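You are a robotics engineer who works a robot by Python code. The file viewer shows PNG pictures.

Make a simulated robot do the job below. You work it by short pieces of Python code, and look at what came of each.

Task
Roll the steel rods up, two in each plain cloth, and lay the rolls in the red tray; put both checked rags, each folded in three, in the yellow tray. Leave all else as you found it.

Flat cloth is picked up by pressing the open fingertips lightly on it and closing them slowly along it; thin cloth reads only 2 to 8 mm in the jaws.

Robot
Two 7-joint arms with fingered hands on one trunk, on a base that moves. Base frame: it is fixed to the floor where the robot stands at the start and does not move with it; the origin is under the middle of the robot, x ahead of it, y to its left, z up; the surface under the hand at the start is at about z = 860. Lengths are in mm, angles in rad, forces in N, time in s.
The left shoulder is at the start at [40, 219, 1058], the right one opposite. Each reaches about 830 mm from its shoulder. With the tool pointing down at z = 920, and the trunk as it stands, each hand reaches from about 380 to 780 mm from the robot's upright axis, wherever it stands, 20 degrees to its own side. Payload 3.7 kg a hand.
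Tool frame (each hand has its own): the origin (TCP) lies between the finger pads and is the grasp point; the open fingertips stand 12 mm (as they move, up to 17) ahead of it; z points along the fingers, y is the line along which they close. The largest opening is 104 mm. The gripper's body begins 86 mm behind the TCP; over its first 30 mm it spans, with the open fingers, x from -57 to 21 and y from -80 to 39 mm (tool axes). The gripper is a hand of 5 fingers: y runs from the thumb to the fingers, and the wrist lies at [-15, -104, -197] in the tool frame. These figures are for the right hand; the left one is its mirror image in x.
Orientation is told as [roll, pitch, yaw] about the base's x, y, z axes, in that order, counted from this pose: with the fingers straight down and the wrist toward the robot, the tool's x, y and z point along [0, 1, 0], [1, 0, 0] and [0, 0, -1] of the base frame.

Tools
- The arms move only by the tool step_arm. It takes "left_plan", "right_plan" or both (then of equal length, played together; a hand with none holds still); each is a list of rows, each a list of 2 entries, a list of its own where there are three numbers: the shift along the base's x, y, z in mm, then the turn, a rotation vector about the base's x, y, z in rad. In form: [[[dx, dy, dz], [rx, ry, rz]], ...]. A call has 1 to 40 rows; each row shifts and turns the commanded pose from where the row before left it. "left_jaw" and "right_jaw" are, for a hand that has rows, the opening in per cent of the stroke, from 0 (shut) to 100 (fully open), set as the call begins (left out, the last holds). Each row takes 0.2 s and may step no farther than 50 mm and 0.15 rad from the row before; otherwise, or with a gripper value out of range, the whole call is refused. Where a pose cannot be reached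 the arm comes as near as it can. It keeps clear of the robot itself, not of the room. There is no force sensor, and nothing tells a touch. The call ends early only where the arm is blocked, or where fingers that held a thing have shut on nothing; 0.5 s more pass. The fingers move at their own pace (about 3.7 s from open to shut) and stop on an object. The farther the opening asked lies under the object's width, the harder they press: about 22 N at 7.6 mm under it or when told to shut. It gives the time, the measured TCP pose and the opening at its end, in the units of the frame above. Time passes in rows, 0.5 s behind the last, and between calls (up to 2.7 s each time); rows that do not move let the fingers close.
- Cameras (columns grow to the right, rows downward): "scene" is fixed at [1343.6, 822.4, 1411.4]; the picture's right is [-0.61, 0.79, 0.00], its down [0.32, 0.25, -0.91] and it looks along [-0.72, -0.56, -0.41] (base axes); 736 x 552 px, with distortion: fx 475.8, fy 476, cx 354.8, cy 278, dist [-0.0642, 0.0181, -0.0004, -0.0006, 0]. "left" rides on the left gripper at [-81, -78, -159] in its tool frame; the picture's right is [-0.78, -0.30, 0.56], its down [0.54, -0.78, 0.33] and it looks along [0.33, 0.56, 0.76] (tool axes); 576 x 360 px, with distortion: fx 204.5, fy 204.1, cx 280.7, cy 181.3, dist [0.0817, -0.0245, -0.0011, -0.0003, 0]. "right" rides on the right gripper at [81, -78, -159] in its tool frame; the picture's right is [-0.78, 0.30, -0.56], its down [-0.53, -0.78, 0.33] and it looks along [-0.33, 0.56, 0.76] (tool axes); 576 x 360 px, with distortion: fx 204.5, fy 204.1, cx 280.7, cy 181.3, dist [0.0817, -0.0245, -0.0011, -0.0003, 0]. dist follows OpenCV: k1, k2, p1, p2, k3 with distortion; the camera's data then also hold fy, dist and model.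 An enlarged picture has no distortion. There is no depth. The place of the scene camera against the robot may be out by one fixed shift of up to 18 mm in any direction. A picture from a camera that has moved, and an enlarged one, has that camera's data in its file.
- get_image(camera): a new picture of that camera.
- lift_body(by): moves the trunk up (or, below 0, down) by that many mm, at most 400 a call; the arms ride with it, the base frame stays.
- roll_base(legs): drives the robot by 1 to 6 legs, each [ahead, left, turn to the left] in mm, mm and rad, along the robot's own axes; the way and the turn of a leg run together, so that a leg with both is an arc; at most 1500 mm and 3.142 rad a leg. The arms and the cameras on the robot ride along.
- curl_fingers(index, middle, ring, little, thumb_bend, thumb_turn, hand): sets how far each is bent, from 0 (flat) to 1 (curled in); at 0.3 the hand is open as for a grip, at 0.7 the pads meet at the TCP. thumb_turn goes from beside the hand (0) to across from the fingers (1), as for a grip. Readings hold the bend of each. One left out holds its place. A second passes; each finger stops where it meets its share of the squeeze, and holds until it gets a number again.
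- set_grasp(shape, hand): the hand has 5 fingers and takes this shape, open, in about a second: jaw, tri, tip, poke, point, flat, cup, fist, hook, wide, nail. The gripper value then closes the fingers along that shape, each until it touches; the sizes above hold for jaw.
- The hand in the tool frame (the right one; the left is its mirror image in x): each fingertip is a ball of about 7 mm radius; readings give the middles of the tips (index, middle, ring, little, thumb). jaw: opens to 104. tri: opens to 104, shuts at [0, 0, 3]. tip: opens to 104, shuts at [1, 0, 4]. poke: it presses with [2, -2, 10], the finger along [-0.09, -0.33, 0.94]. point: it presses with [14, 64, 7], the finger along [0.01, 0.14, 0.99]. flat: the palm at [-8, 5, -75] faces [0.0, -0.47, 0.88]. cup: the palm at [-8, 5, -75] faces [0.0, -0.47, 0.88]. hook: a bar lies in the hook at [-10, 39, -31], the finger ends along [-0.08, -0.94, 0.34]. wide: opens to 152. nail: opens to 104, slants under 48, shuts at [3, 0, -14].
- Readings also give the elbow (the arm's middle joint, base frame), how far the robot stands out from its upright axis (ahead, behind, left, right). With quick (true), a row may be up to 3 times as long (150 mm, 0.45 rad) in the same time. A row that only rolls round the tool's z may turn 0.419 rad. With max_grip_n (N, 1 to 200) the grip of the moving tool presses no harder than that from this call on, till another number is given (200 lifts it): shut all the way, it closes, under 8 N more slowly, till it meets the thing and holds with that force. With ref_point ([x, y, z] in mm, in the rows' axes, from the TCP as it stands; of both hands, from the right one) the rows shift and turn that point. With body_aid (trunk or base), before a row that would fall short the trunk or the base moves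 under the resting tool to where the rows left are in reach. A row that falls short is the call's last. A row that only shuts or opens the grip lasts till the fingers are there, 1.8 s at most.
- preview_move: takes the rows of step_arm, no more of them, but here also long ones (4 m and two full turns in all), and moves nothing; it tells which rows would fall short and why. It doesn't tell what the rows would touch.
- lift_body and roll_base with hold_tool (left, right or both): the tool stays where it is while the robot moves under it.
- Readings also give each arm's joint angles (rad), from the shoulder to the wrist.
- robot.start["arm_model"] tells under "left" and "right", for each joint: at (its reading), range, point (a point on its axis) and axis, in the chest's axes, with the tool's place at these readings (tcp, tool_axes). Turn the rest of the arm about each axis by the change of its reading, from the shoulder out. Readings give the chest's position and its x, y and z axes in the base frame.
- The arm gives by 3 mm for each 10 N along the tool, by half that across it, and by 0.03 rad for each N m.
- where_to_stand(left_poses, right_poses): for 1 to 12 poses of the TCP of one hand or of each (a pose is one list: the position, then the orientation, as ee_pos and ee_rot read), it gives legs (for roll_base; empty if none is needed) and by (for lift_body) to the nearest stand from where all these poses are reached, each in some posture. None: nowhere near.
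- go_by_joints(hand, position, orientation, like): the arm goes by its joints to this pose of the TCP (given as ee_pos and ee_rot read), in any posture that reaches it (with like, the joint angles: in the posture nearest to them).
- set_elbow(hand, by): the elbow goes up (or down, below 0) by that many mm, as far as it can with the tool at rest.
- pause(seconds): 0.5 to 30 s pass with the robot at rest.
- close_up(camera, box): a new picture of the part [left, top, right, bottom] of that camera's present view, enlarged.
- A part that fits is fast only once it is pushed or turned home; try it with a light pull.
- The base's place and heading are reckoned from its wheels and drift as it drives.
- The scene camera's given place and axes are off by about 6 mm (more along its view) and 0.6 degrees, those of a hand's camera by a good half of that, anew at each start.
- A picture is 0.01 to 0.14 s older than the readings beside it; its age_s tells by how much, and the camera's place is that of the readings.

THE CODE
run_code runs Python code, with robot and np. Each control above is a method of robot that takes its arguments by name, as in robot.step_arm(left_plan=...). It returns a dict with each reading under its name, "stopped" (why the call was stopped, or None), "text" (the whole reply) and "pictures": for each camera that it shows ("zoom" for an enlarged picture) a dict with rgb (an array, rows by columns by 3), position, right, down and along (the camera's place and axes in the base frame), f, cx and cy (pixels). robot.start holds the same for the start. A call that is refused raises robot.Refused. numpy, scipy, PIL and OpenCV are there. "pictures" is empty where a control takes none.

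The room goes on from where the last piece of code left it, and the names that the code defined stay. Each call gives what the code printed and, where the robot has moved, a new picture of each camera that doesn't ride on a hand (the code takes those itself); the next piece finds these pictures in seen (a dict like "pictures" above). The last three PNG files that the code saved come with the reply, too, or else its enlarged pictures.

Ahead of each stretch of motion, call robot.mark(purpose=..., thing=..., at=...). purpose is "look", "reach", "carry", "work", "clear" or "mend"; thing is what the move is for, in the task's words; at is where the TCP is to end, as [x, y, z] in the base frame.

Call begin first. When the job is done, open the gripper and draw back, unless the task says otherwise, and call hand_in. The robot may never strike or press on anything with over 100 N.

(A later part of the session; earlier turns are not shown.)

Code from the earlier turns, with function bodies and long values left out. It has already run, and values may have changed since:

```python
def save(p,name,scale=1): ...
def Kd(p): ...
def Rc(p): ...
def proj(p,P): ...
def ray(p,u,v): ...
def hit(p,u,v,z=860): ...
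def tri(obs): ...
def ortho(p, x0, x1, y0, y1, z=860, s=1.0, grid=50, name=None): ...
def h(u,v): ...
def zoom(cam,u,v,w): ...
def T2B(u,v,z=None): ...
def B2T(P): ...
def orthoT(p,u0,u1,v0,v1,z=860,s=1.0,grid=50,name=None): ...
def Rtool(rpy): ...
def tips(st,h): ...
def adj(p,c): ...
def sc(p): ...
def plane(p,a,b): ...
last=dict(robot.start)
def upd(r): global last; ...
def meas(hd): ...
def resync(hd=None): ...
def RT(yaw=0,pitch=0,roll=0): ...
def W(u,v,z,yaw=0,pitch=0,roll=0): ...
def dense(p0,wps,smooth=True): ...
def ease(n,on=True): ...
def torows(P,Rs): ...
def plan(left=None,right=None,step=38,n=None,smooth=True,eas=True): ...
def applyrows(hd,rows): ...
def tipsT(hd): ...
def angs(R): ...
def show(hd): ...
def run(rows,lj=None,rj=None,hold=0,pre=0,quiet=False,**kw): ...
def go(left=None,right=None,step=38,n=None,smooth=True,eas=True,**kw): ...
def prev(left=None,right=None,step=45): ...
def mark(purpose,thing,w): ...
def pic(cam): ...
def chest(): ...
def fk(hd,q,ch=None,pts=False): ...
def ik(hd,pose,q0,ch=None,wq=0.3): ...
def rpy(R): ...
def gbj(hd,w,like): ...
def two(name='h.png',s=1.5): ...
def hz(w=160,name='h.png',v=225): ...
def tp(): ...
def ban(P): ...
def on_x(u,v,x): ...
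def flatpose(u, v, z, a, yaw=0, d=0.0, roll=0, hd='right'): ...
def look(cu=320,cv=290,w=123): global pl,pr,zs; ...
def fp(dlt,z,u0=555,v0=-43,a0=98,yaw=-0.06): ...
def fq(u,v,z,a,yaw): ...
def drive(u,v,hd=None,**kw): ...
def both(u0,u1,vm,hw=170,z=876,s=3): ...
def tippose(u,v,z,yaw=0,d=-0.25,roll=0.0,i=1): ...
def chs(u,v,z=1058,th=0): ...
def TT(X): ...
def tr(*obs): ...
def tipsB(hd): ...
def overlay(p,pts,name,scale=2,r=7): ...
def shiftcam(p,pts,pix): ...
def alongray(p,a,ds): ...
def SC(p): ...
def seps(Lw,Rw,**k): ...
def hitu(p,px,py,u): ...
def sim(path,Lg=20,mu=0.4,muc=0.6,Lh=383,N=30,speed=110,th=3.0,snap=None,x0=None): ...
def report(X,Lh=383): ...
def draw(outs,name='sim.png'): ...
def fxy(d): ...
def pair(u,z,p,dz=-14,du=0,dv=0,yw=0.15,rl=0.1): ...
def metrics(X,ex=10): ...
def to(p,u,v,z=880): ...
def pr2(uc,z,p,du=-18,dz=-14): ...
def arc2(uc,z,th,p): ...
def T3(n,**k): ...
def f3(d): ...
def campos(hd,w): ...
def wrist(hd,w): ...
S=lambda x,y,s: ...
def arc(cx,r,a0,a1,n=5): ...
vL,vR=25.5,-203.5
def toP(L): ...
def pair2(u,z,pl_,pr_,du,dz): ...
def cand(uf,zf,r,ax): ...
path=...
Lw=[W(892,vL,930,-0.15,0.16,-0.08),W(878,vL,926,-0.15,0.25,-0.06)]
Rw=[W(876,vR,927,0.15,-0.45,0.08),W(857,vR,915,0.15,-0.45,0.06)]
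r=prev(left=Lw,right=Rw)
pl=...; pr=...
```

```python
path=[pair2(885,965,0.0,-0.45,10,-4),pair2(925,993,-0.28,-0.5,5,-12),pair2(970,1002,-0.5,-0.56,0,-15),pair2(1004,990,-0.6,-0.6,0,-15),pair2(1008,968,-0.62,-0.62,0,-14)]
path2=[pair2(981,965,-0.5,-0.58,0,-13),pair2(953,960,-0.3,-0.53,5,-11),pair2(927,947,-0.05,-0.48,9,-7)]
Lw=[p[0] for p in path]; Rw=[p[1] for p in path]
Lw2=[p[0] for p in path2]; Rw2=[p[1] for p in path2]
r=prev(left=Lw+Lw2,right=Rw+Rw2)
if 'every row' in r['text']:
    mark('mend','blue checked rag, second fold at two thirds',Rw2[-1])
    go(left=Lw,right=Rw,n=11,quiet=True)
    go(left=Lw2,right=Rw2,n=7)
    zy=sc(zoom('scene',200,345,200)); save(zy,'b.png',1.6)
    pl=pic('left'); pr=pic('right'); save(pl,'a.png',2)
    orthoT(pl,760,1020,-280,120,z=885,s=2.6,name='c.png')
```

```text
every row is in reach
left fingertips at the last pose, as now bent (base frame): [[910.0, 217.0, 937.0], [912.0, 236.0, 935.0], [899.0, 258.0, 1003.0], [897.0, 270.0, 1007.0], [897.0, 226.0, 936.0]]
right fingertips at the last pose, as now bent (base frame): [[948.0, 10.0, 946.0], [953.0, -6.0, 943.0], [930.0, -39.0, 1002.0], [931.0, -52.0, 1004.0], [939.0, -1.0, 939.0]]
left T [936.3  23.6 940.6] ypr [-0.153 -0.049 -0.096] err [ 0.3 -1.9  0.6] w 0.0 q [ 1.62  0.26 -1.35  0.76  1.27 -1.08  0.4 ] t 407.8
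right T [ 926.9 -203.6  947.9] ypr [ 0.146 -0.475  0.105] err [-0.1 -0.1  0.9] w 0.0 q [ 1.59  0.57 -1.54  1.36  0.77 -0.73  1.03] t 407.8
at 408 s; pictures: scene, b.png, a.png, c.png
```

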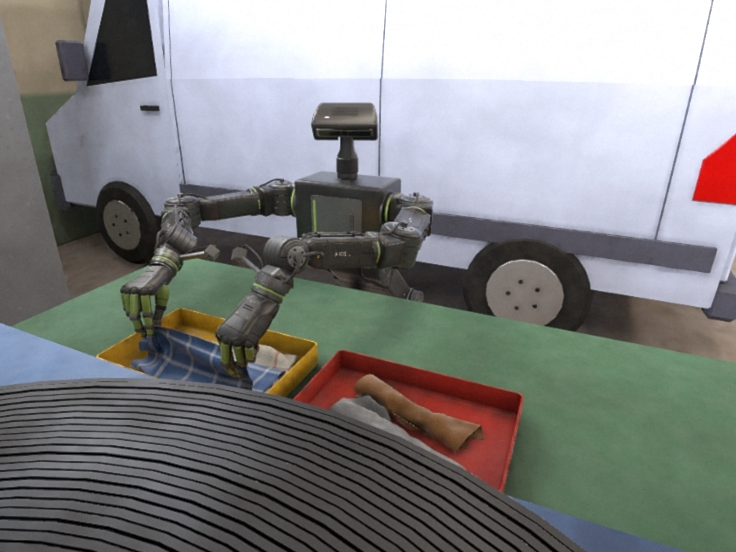

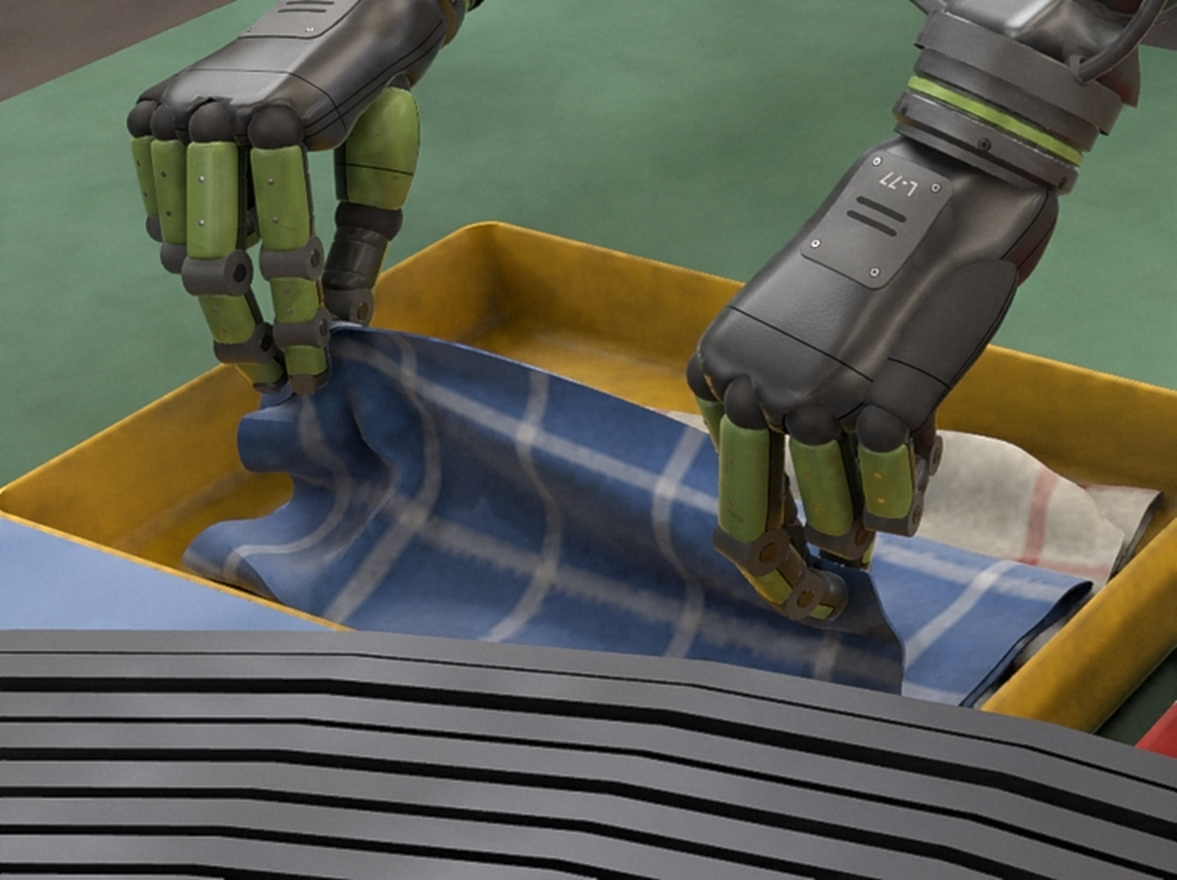

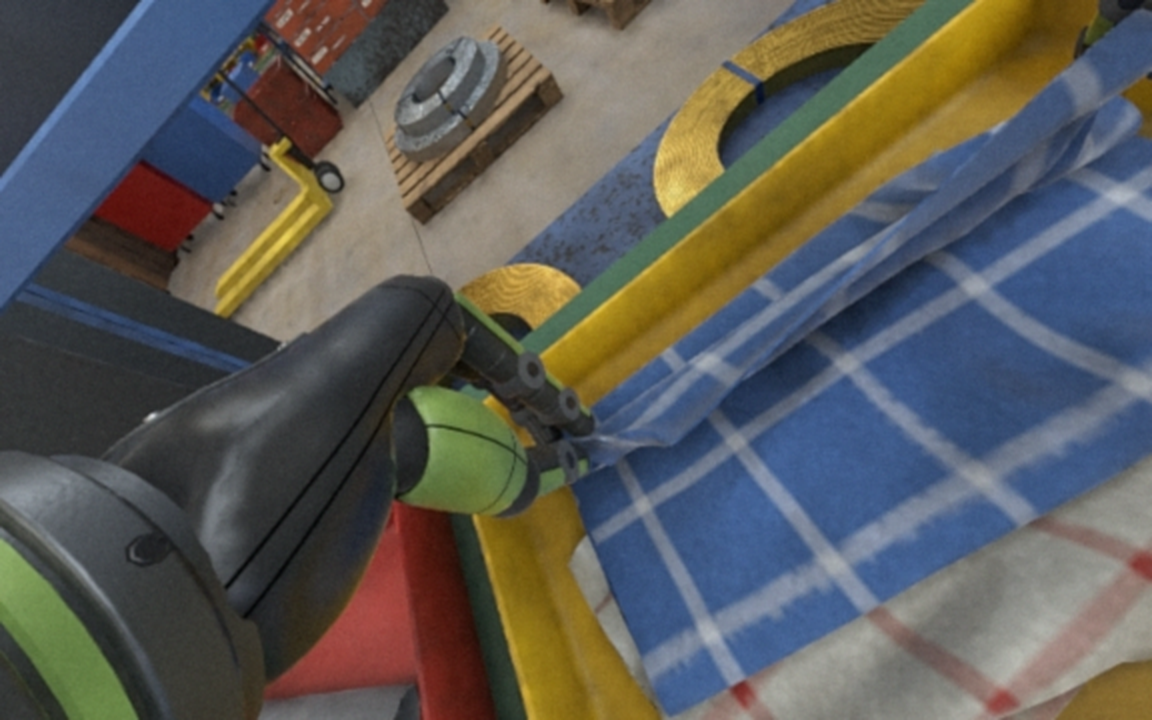

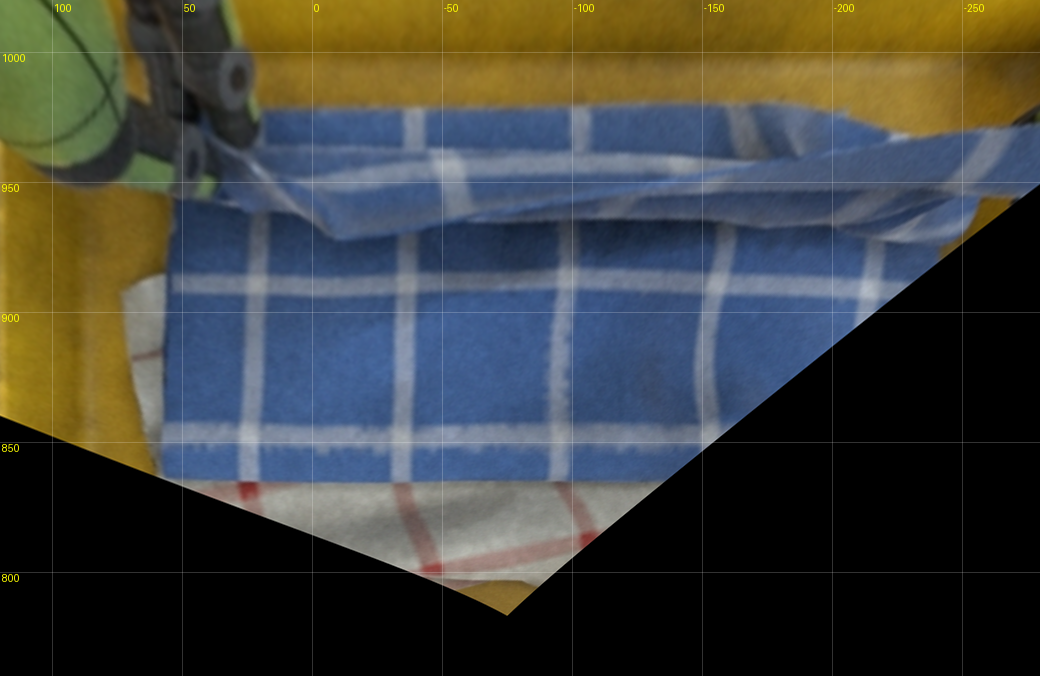

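```python
Lw=[W(913,25,930,-0.25,0.1,-0.06),W(895,24,916,-0.35,0.2,-0.03)]
Rw=[W(903,vR,934,0.15,-0.42,0.08),W(884,vR,919,0.15,-0.33,0.05)]
r=prev(left=Lw,right=Rw)
if 'every row' in r['text']:
    mark('work','blue checked rag, fold in three in the yellow tray',W(880,vR,908))
    go(left=Lw,right=Rw,n=5)
    tp()
    zy=sc(zoom('scene',215,350,180)); save(zy,'c.png',1.6)
    a=zoom('left',300,232,130); b=zoom('right',70,70,140); save(a,'a.png',2); save(b,'b.png',2)
```

```text
every row is in reach
left fingertips at the last pose, as now bent (base frame): [[868.0, 207.0, 912.0], [873.0, 225.0, 910.0], [881.0, 242.0, 981.0], [883.0, 254.0, 986.0], [856.0, 218.0, 915.0]]
right fingertips at the last pose, as now bent (base frame): [[906.0, 1.0, 917.0], [910.0, -16.0, 915.0], [894.0, -43.0, 979.0], [895.0, -56.0, 983.0], [896.0, -11.0, 913.0]]
left T [895.3  22.  916.5] ypr [-0.352  0.199 -0.03 ] err [ 0.3 -2.   0.5] w 0.0 q [ 1.64  0.16 -1.33  0.57  1.39 -1.31  0.07] t 409.4
right T [ 883.5 -204.   919.6] ypr [ 0.153 -0.33   0.053] err [-0.5 -0.5  0.6] w 0.0 q [ 1.62  0.6  -1.59  1.5   0.86 -0.89  1.03] t 409.4
left [[891.8, 12.1, 913.2], [901.4, 29.2, 911.1], [883.6, 26.2, 915.2]] [0.7, 0.7, 1.0, 1.0, 0.7, 1.0]
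right [[884.0, -195.7, 917.6], [885.0, -212.6, 914.6], [871.8, -204.1, 912.6]] [0.71, 0.72, 1.0, 1.0, 0.65, 1.0]
at 410 s; pictures: scene, c.png, a.png, b.png
```

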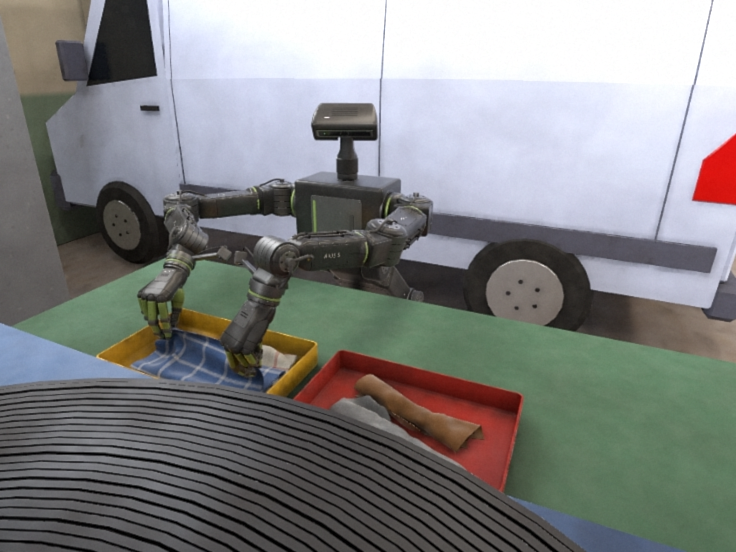

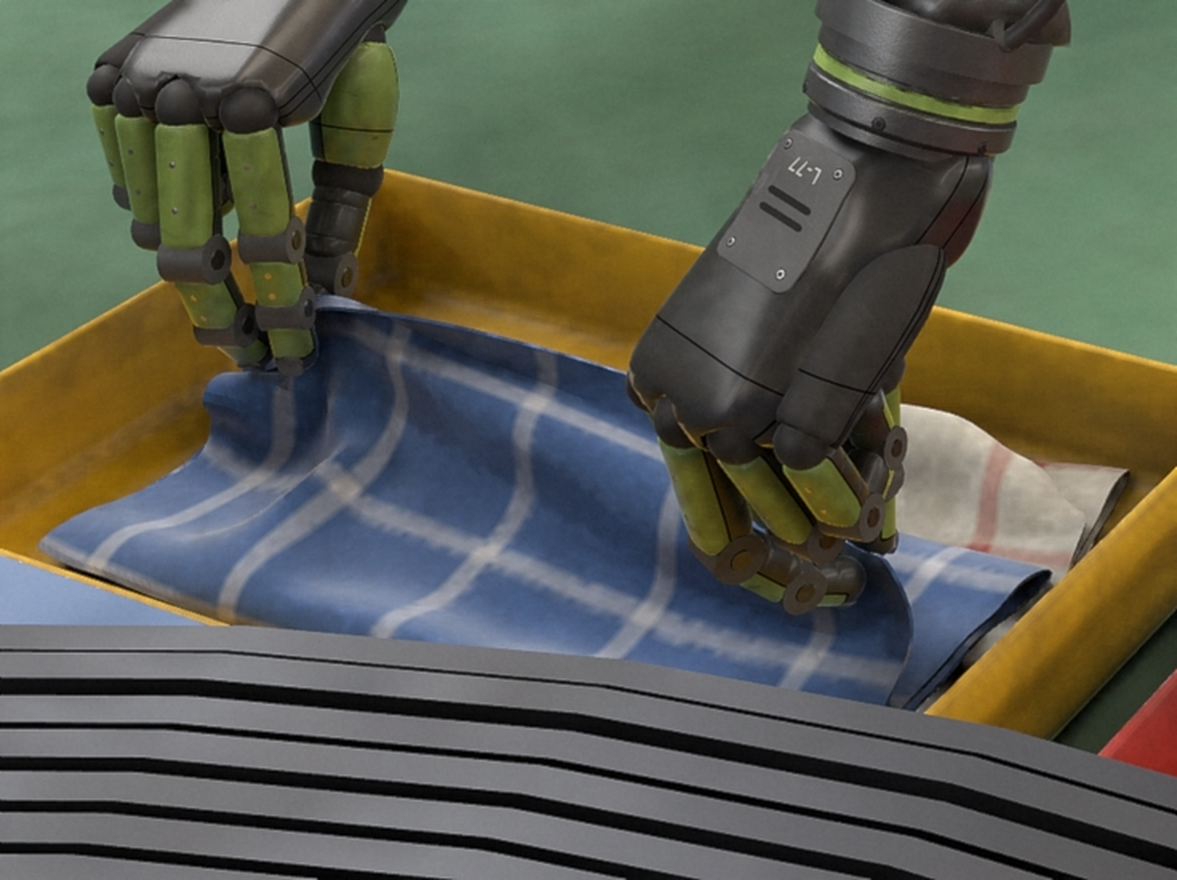

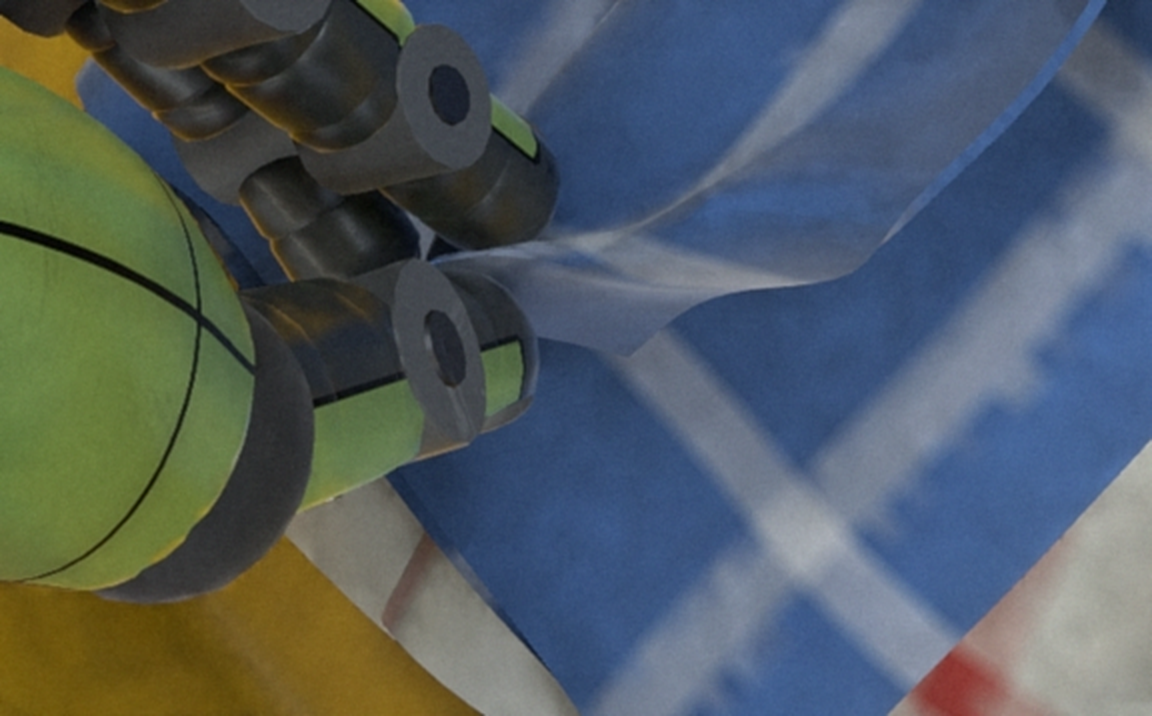

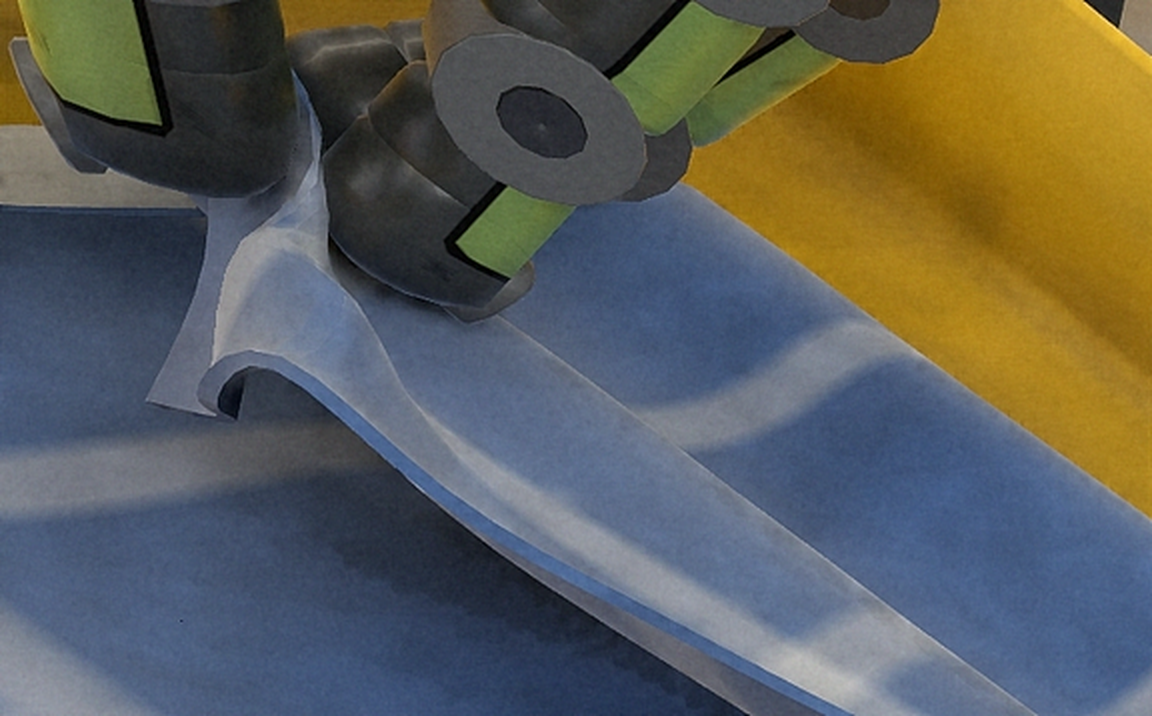

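```python
print('tip',tr((a,*S(628,355,2)),(b,*S(147,402,2))),'thumb',TT(tipsB('left')[2]))
pl=pic('left'); pr=pic('right'); save(pl,'a.png',2); save(pr,'b.png',2)
print('r5c5',tr((a,*S(800,525,2)),(zy,*S(932,570,1.6))))
print([TT(hit(a,*S(628,355,2),z=z_)).round(0) for z_ in (880,885,890)])
overlay(b,tipsB('left'),'c.png',2)
```

```text
tip (array([879.1,  24.4, 887.3]), array([1.9, 1.9])) thumb [883.6  26.2 915.2]
r5c5 (array([853.3,  28.8, 877.3]), array([4., 4.]))
[array([883.,  25., 880.]), array([881.,  24., 885.]), array([880.,  23., 890.])]
at 410 s; pictures: a.png, b.png, c.png
```

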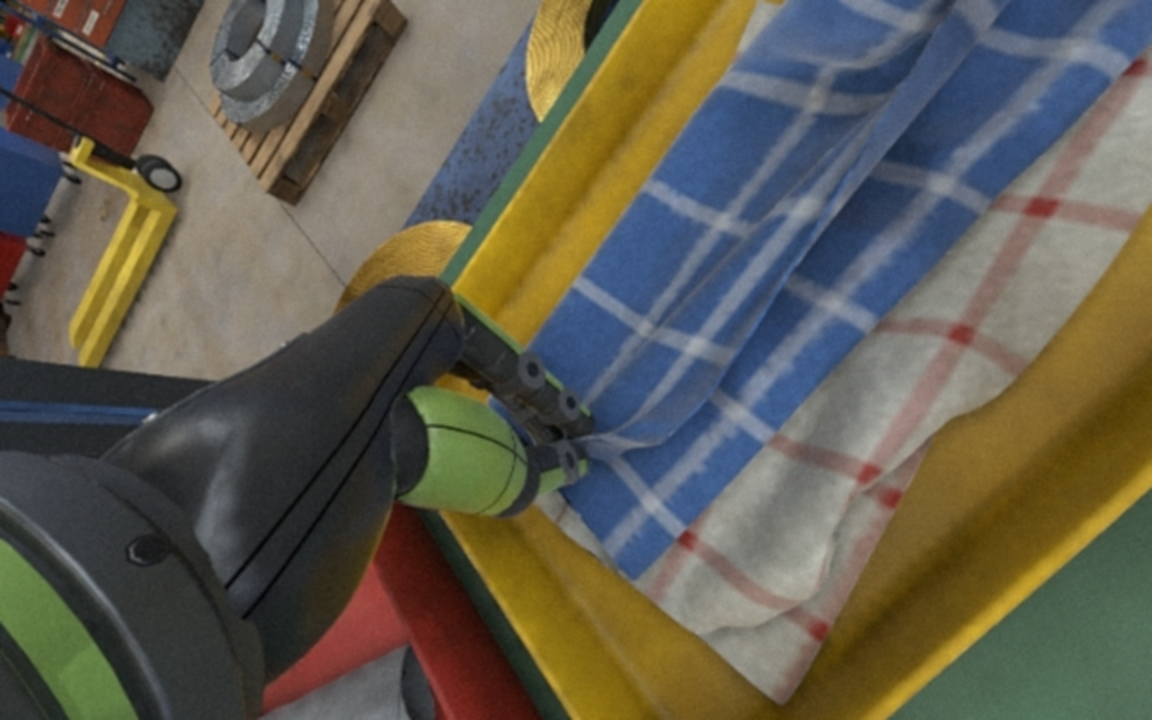

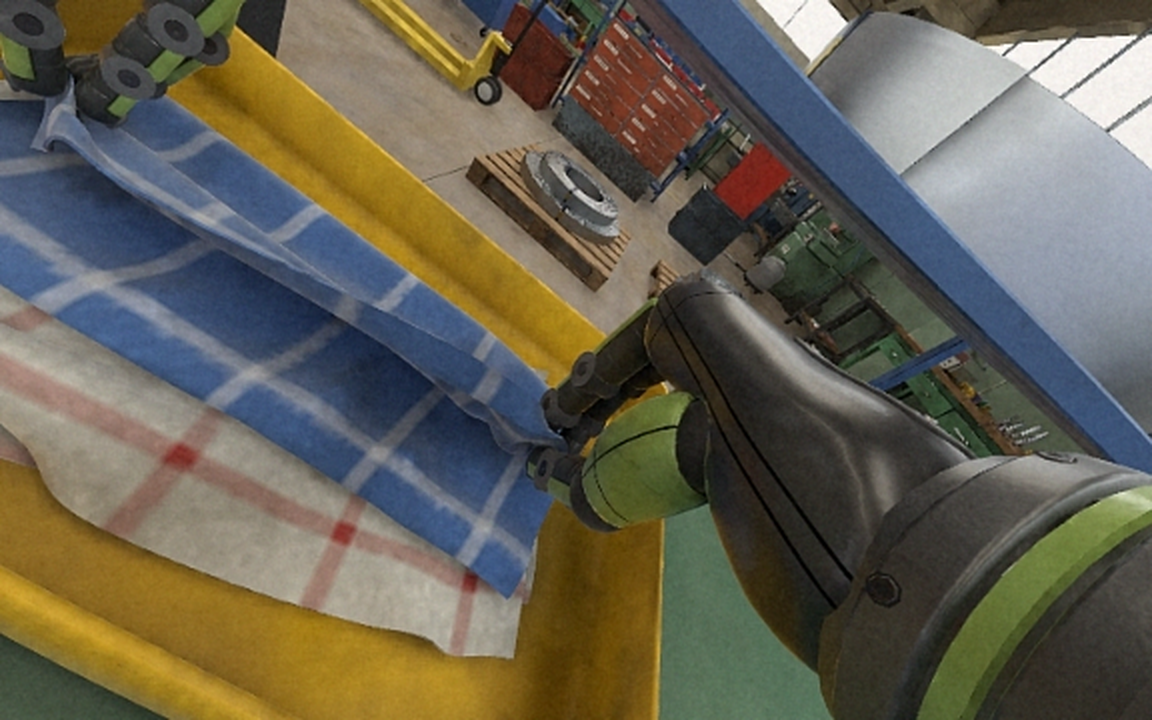

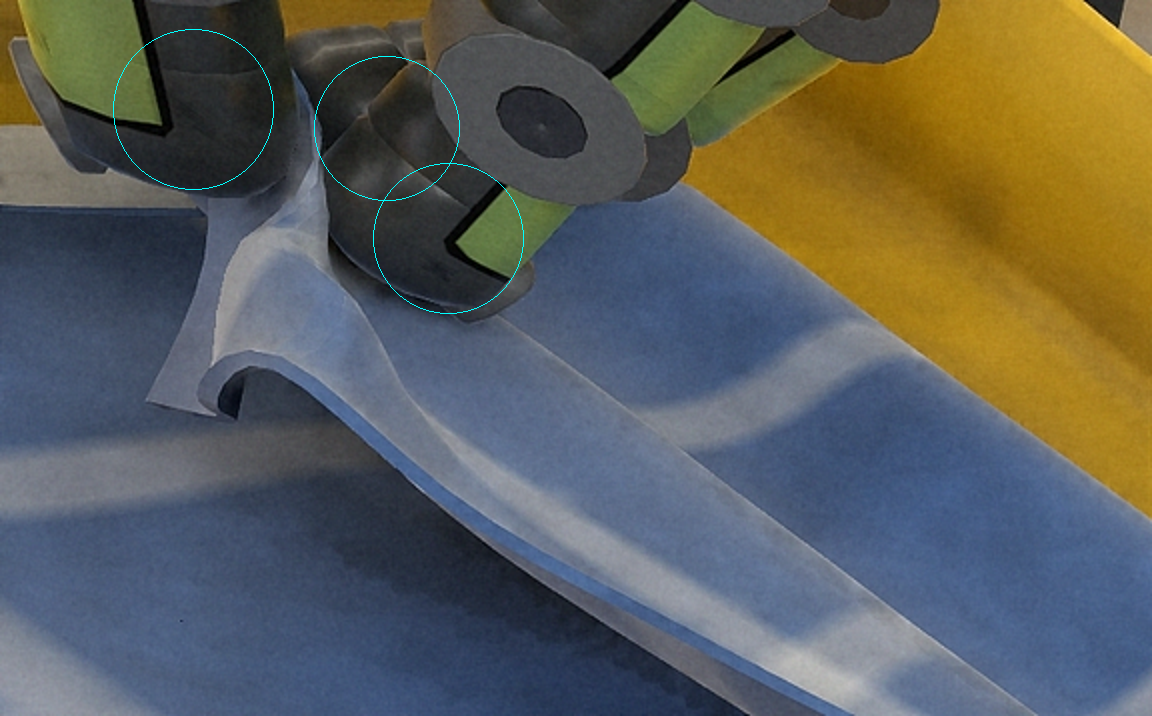

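```python
Lw=[W(893,24,910,-0.4,0.2,-0.02),W(899,22,903,-0.46,0.14,-0.01),W(898,22,896,-0.5,0.04,0)]
Rw=[W(882,vR,914,0.15,-0.3,0.04),W(880,vR,908,0.15,-0.25,0.03)]
r=prev(left=Lw,right=Rw)
if 'every row' in r['text']:
    go(left=Lw,right=Rw,n=5)
    tp()
    zy=sc(zoom('scene',235,365,120)); save(zy,'c.png',1.6)
    a=zoom('left',300,232,130); b=zoom('right',70,70,140); save(a,'a.png',2); save(b,'b.png',2)
```

```text
every row is in reach
left fingertips at the last pose, as now bent (base frame): [[870.0, 205.0, 892.0], [878.0, 223.0, 891.0], [878.0, 240.0, 962.0], [880.0, 251.0, 967.0], [860.0, 219.0, 893.0]]
right fingertips at the last pose, as now bent (base frame): [[902.0, 0.0, 906.0], [906.0, -16.0, 904.0], [894.0, -41.0, 971.0], [895.0, -53.0, 975.0], [891.0, -12.0, 902.0]]
left T [897.7  20.9 896. ] ypr [-0.502  0.044  0.   ] err [-0.3 -1.1  0. ] w 0.0 q [ 1.54  0.32 -1.3   0.87  1.36 -1.14  0.04] t 411.0
right T [ 879.7 -204.   908.9] ypr [ 0.149 -0.255  0.033] err [-0.3 -0.5  0.9] w 0.0 q [ 1.63  0.57 -1.6   1.45  0.94 -0.94  0.97] t 411.0
left [[893.2, 11.4, 892.5], [905.6, 26.8, 891.4], [887.1, 26.7, 892.8]] [0.7, 0.7, 1.0, 1.0, 0.7, 1.0]
right [[880.1, -195.7, 906.6], [880.8, -212.8, 904.1], [867.6, -204.2, 902.7]] [0.71, 0.72, 1.0, 1.0, 0.65, 1.0]
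at 411 s; pictures: scene, c.png, a.png, b.png
```

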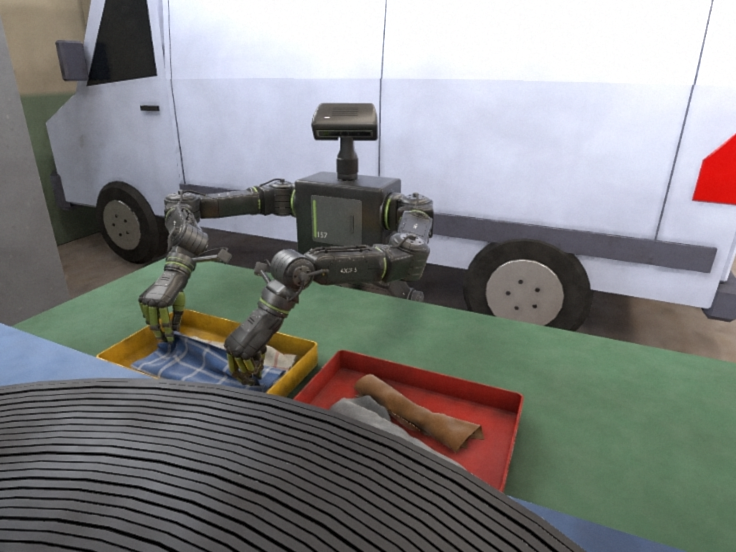

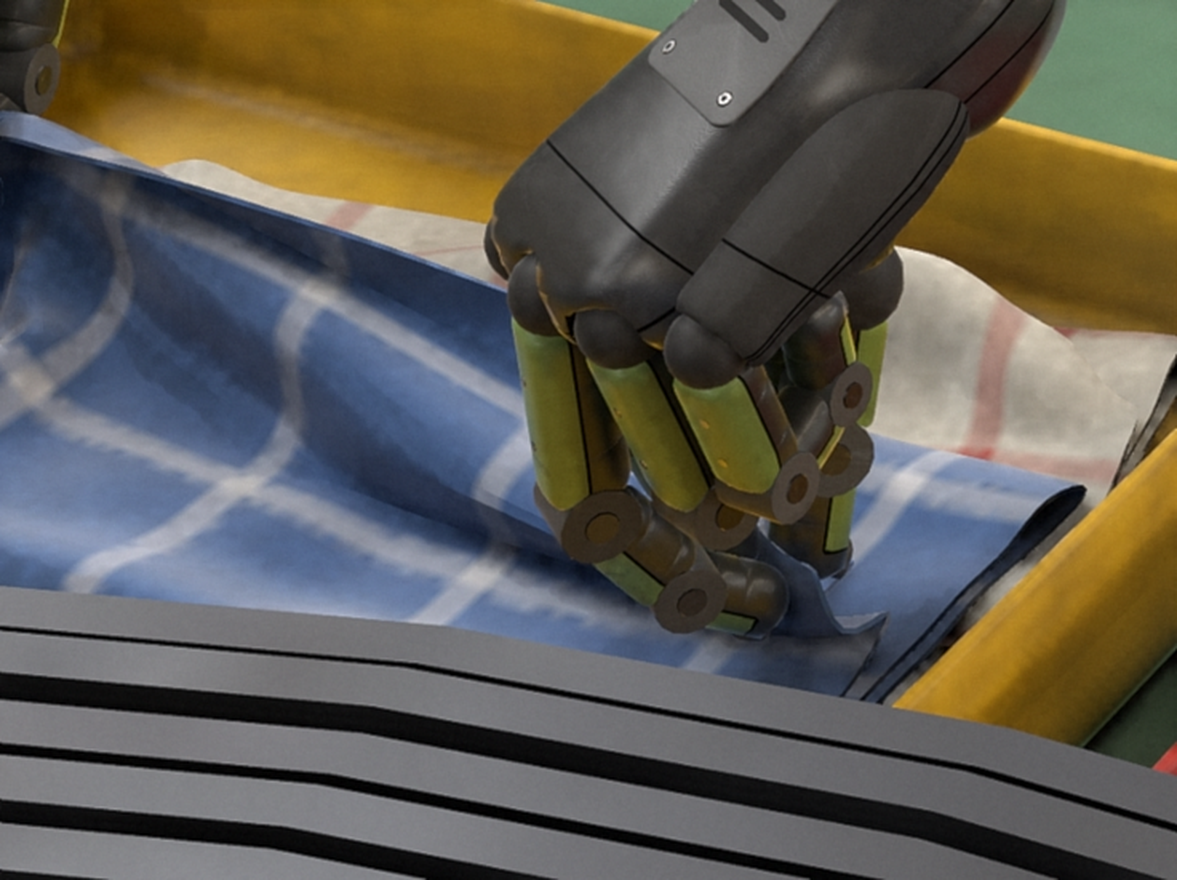

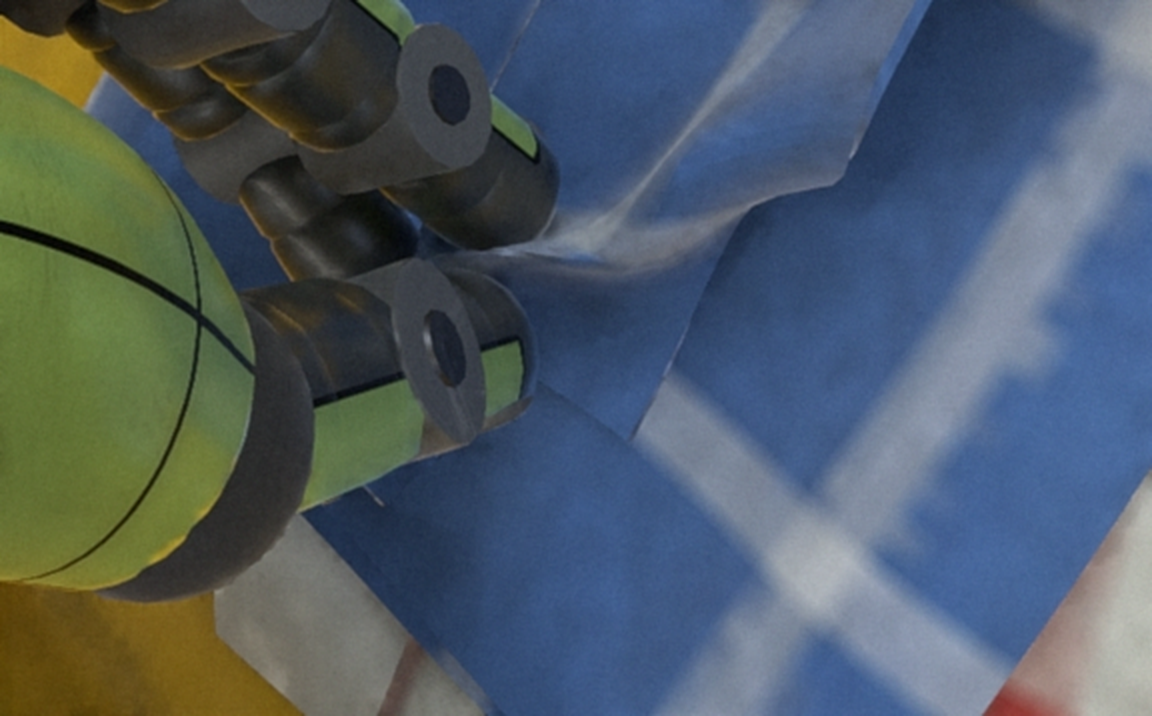

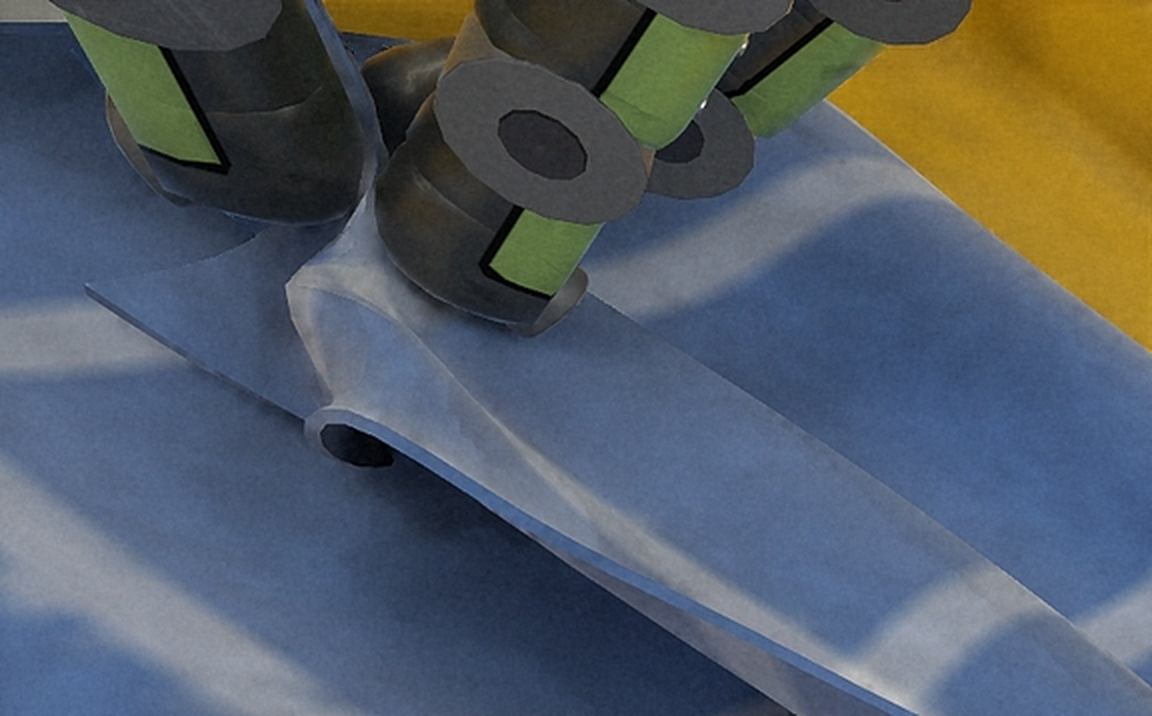

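```python
go(left=[W(898,22,890.5,-0.5,0.0,0)],n=2)
tp()
a=zoom('left',300,232,130); b=zoom('right',70,70,140); save(a,'a.png',2); save(b,'b.png',2)
print(last['left_fingertips'])
```

```text
left T [897.9  20.7 891.1] ypr [-0.502  0.005 -0.003] err [-0.1 -1.3  0.6] w 0.0 q [ 1.53  0.35 -1.33  0.94  1.37 -1.09  0.07] t 412.0
left [[893.6, 11.2, 887.6], [906.0, 26.5, 886.7], [887.5, 26.4, 887.5]] [0.7, 0.7, 1.0, 1.0, 0.7, 1.0]
right [[880.2, -196.1, 906.6], [880.9, -213.1, 904.1], [867.7, -204.5, 902.7]] [0.71, 0.72, 1.0, 1.0, 0.65, 1.0]
[[-10.4, 0.8, 3.5], [9.0, 4.3, 4.4], [24.3, -3.6, -65.3], [37.1, -5.1, -70.9], [0.0, -11.9, 3.7]]
at 412 s; pictures: scene, a.png, b.png
```

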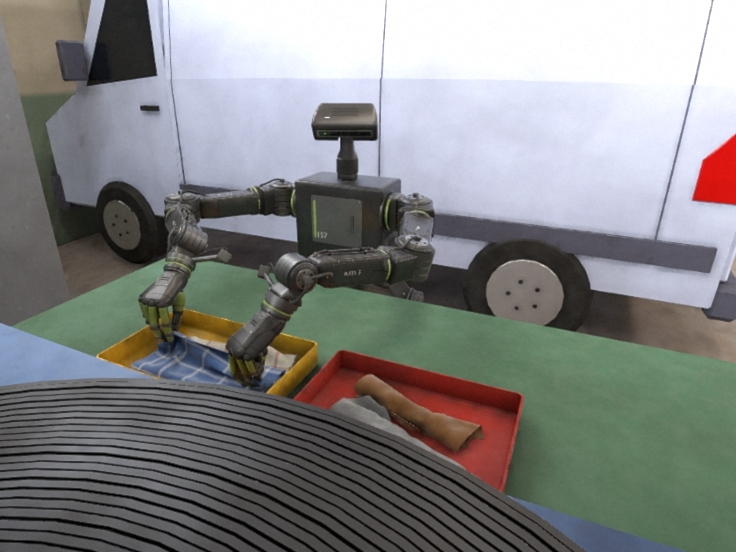

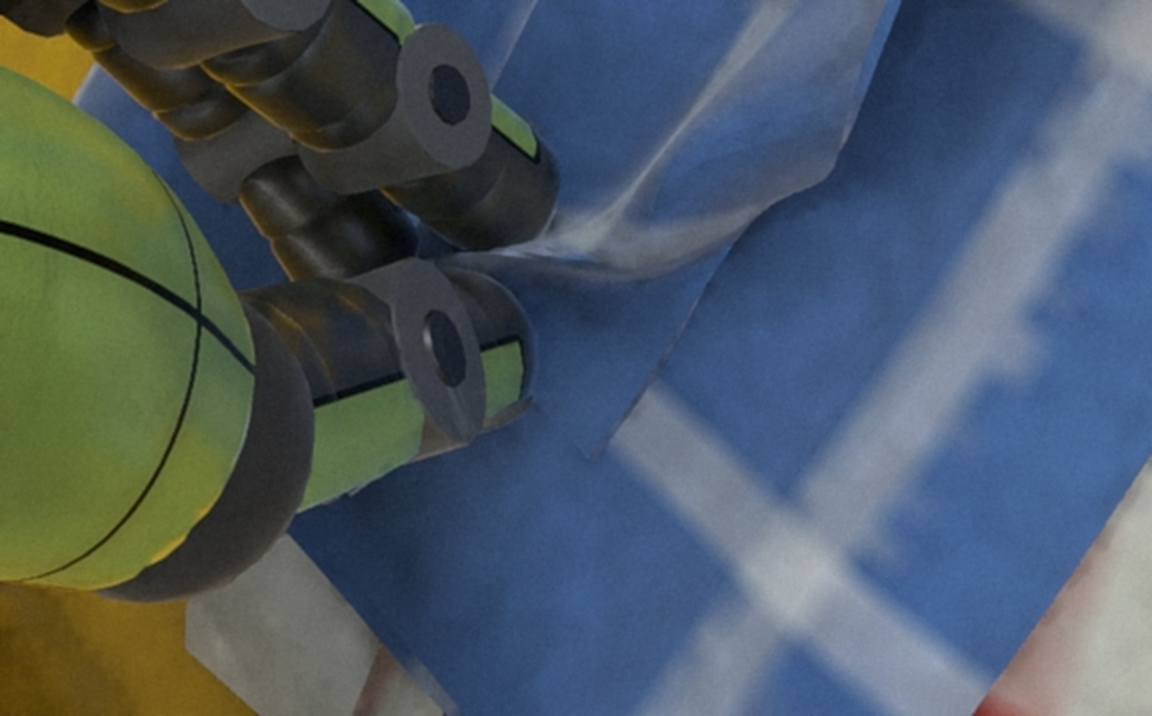

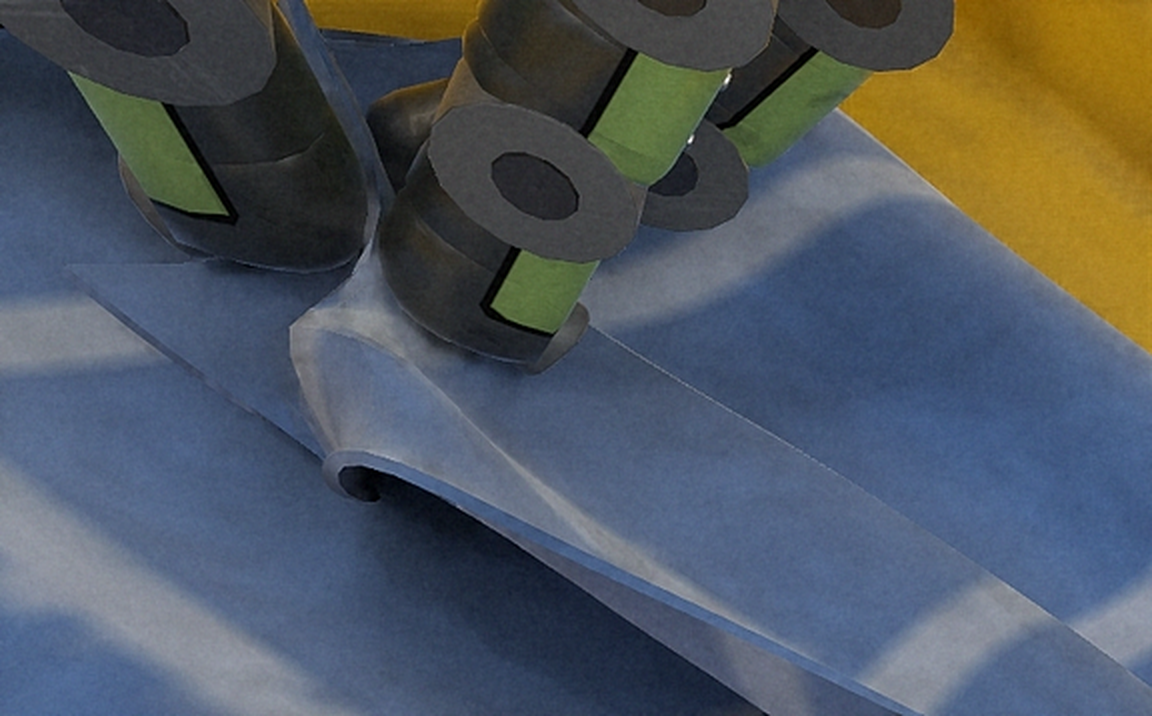

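```python
d=np.array([-np.cos(0.5),np.sin(0.5)])
p1=np.array([898,22])+14*d
mark('clear','blue checked rag, let go of the top hem',W(*(np.array([898,22])+26*d),889))
go(left=[W(p1[0],p1[1],889,-0.5,0.0,0)],n=4,eas=False,lj=20)
tp(); print(last['left_fingertips'])
a=zoom('left',300,232,150); b=zoom('right',60,80,140); save(a,'a.png',2); save(b,'b.png',2)
zy=sc(zoom('scene',235,365,120)); save(zy,'c.png',1.6)
```

```text
left T [885.5  27.4 889.2] ypr [-0.502  0.007 -0.004] err [-0.2 -1.3  0.2] w 23.1 q [ 1.52  0.41 -1.34  1.04  1.35 -1.09  0.12] t 413.2
left [[899.4, 9.0, 885.0], [905.5, 26.5, 885.0], [871.5, 36.0, 886.7]] [0.59, 0.62, 0.95, 0.96, 0.62, 1.0]
right [[880.2, -195.9, 906.5], [880.9, -212.9, 904.0], [867.6, -204.3, 902.6]] [0.71, 0.72, 1.0, 1.0, 0.65, 1.0]
[[-9.4, 21.1, 4.1], [8.9, 18.0, 4.0], [24.4, -6.9, -55.7], [37.6, -8.4, -62.1], [0.8, -16.4, 2.6]]
at 414 s; pictures: scene, a.png, b.png, c.png
```

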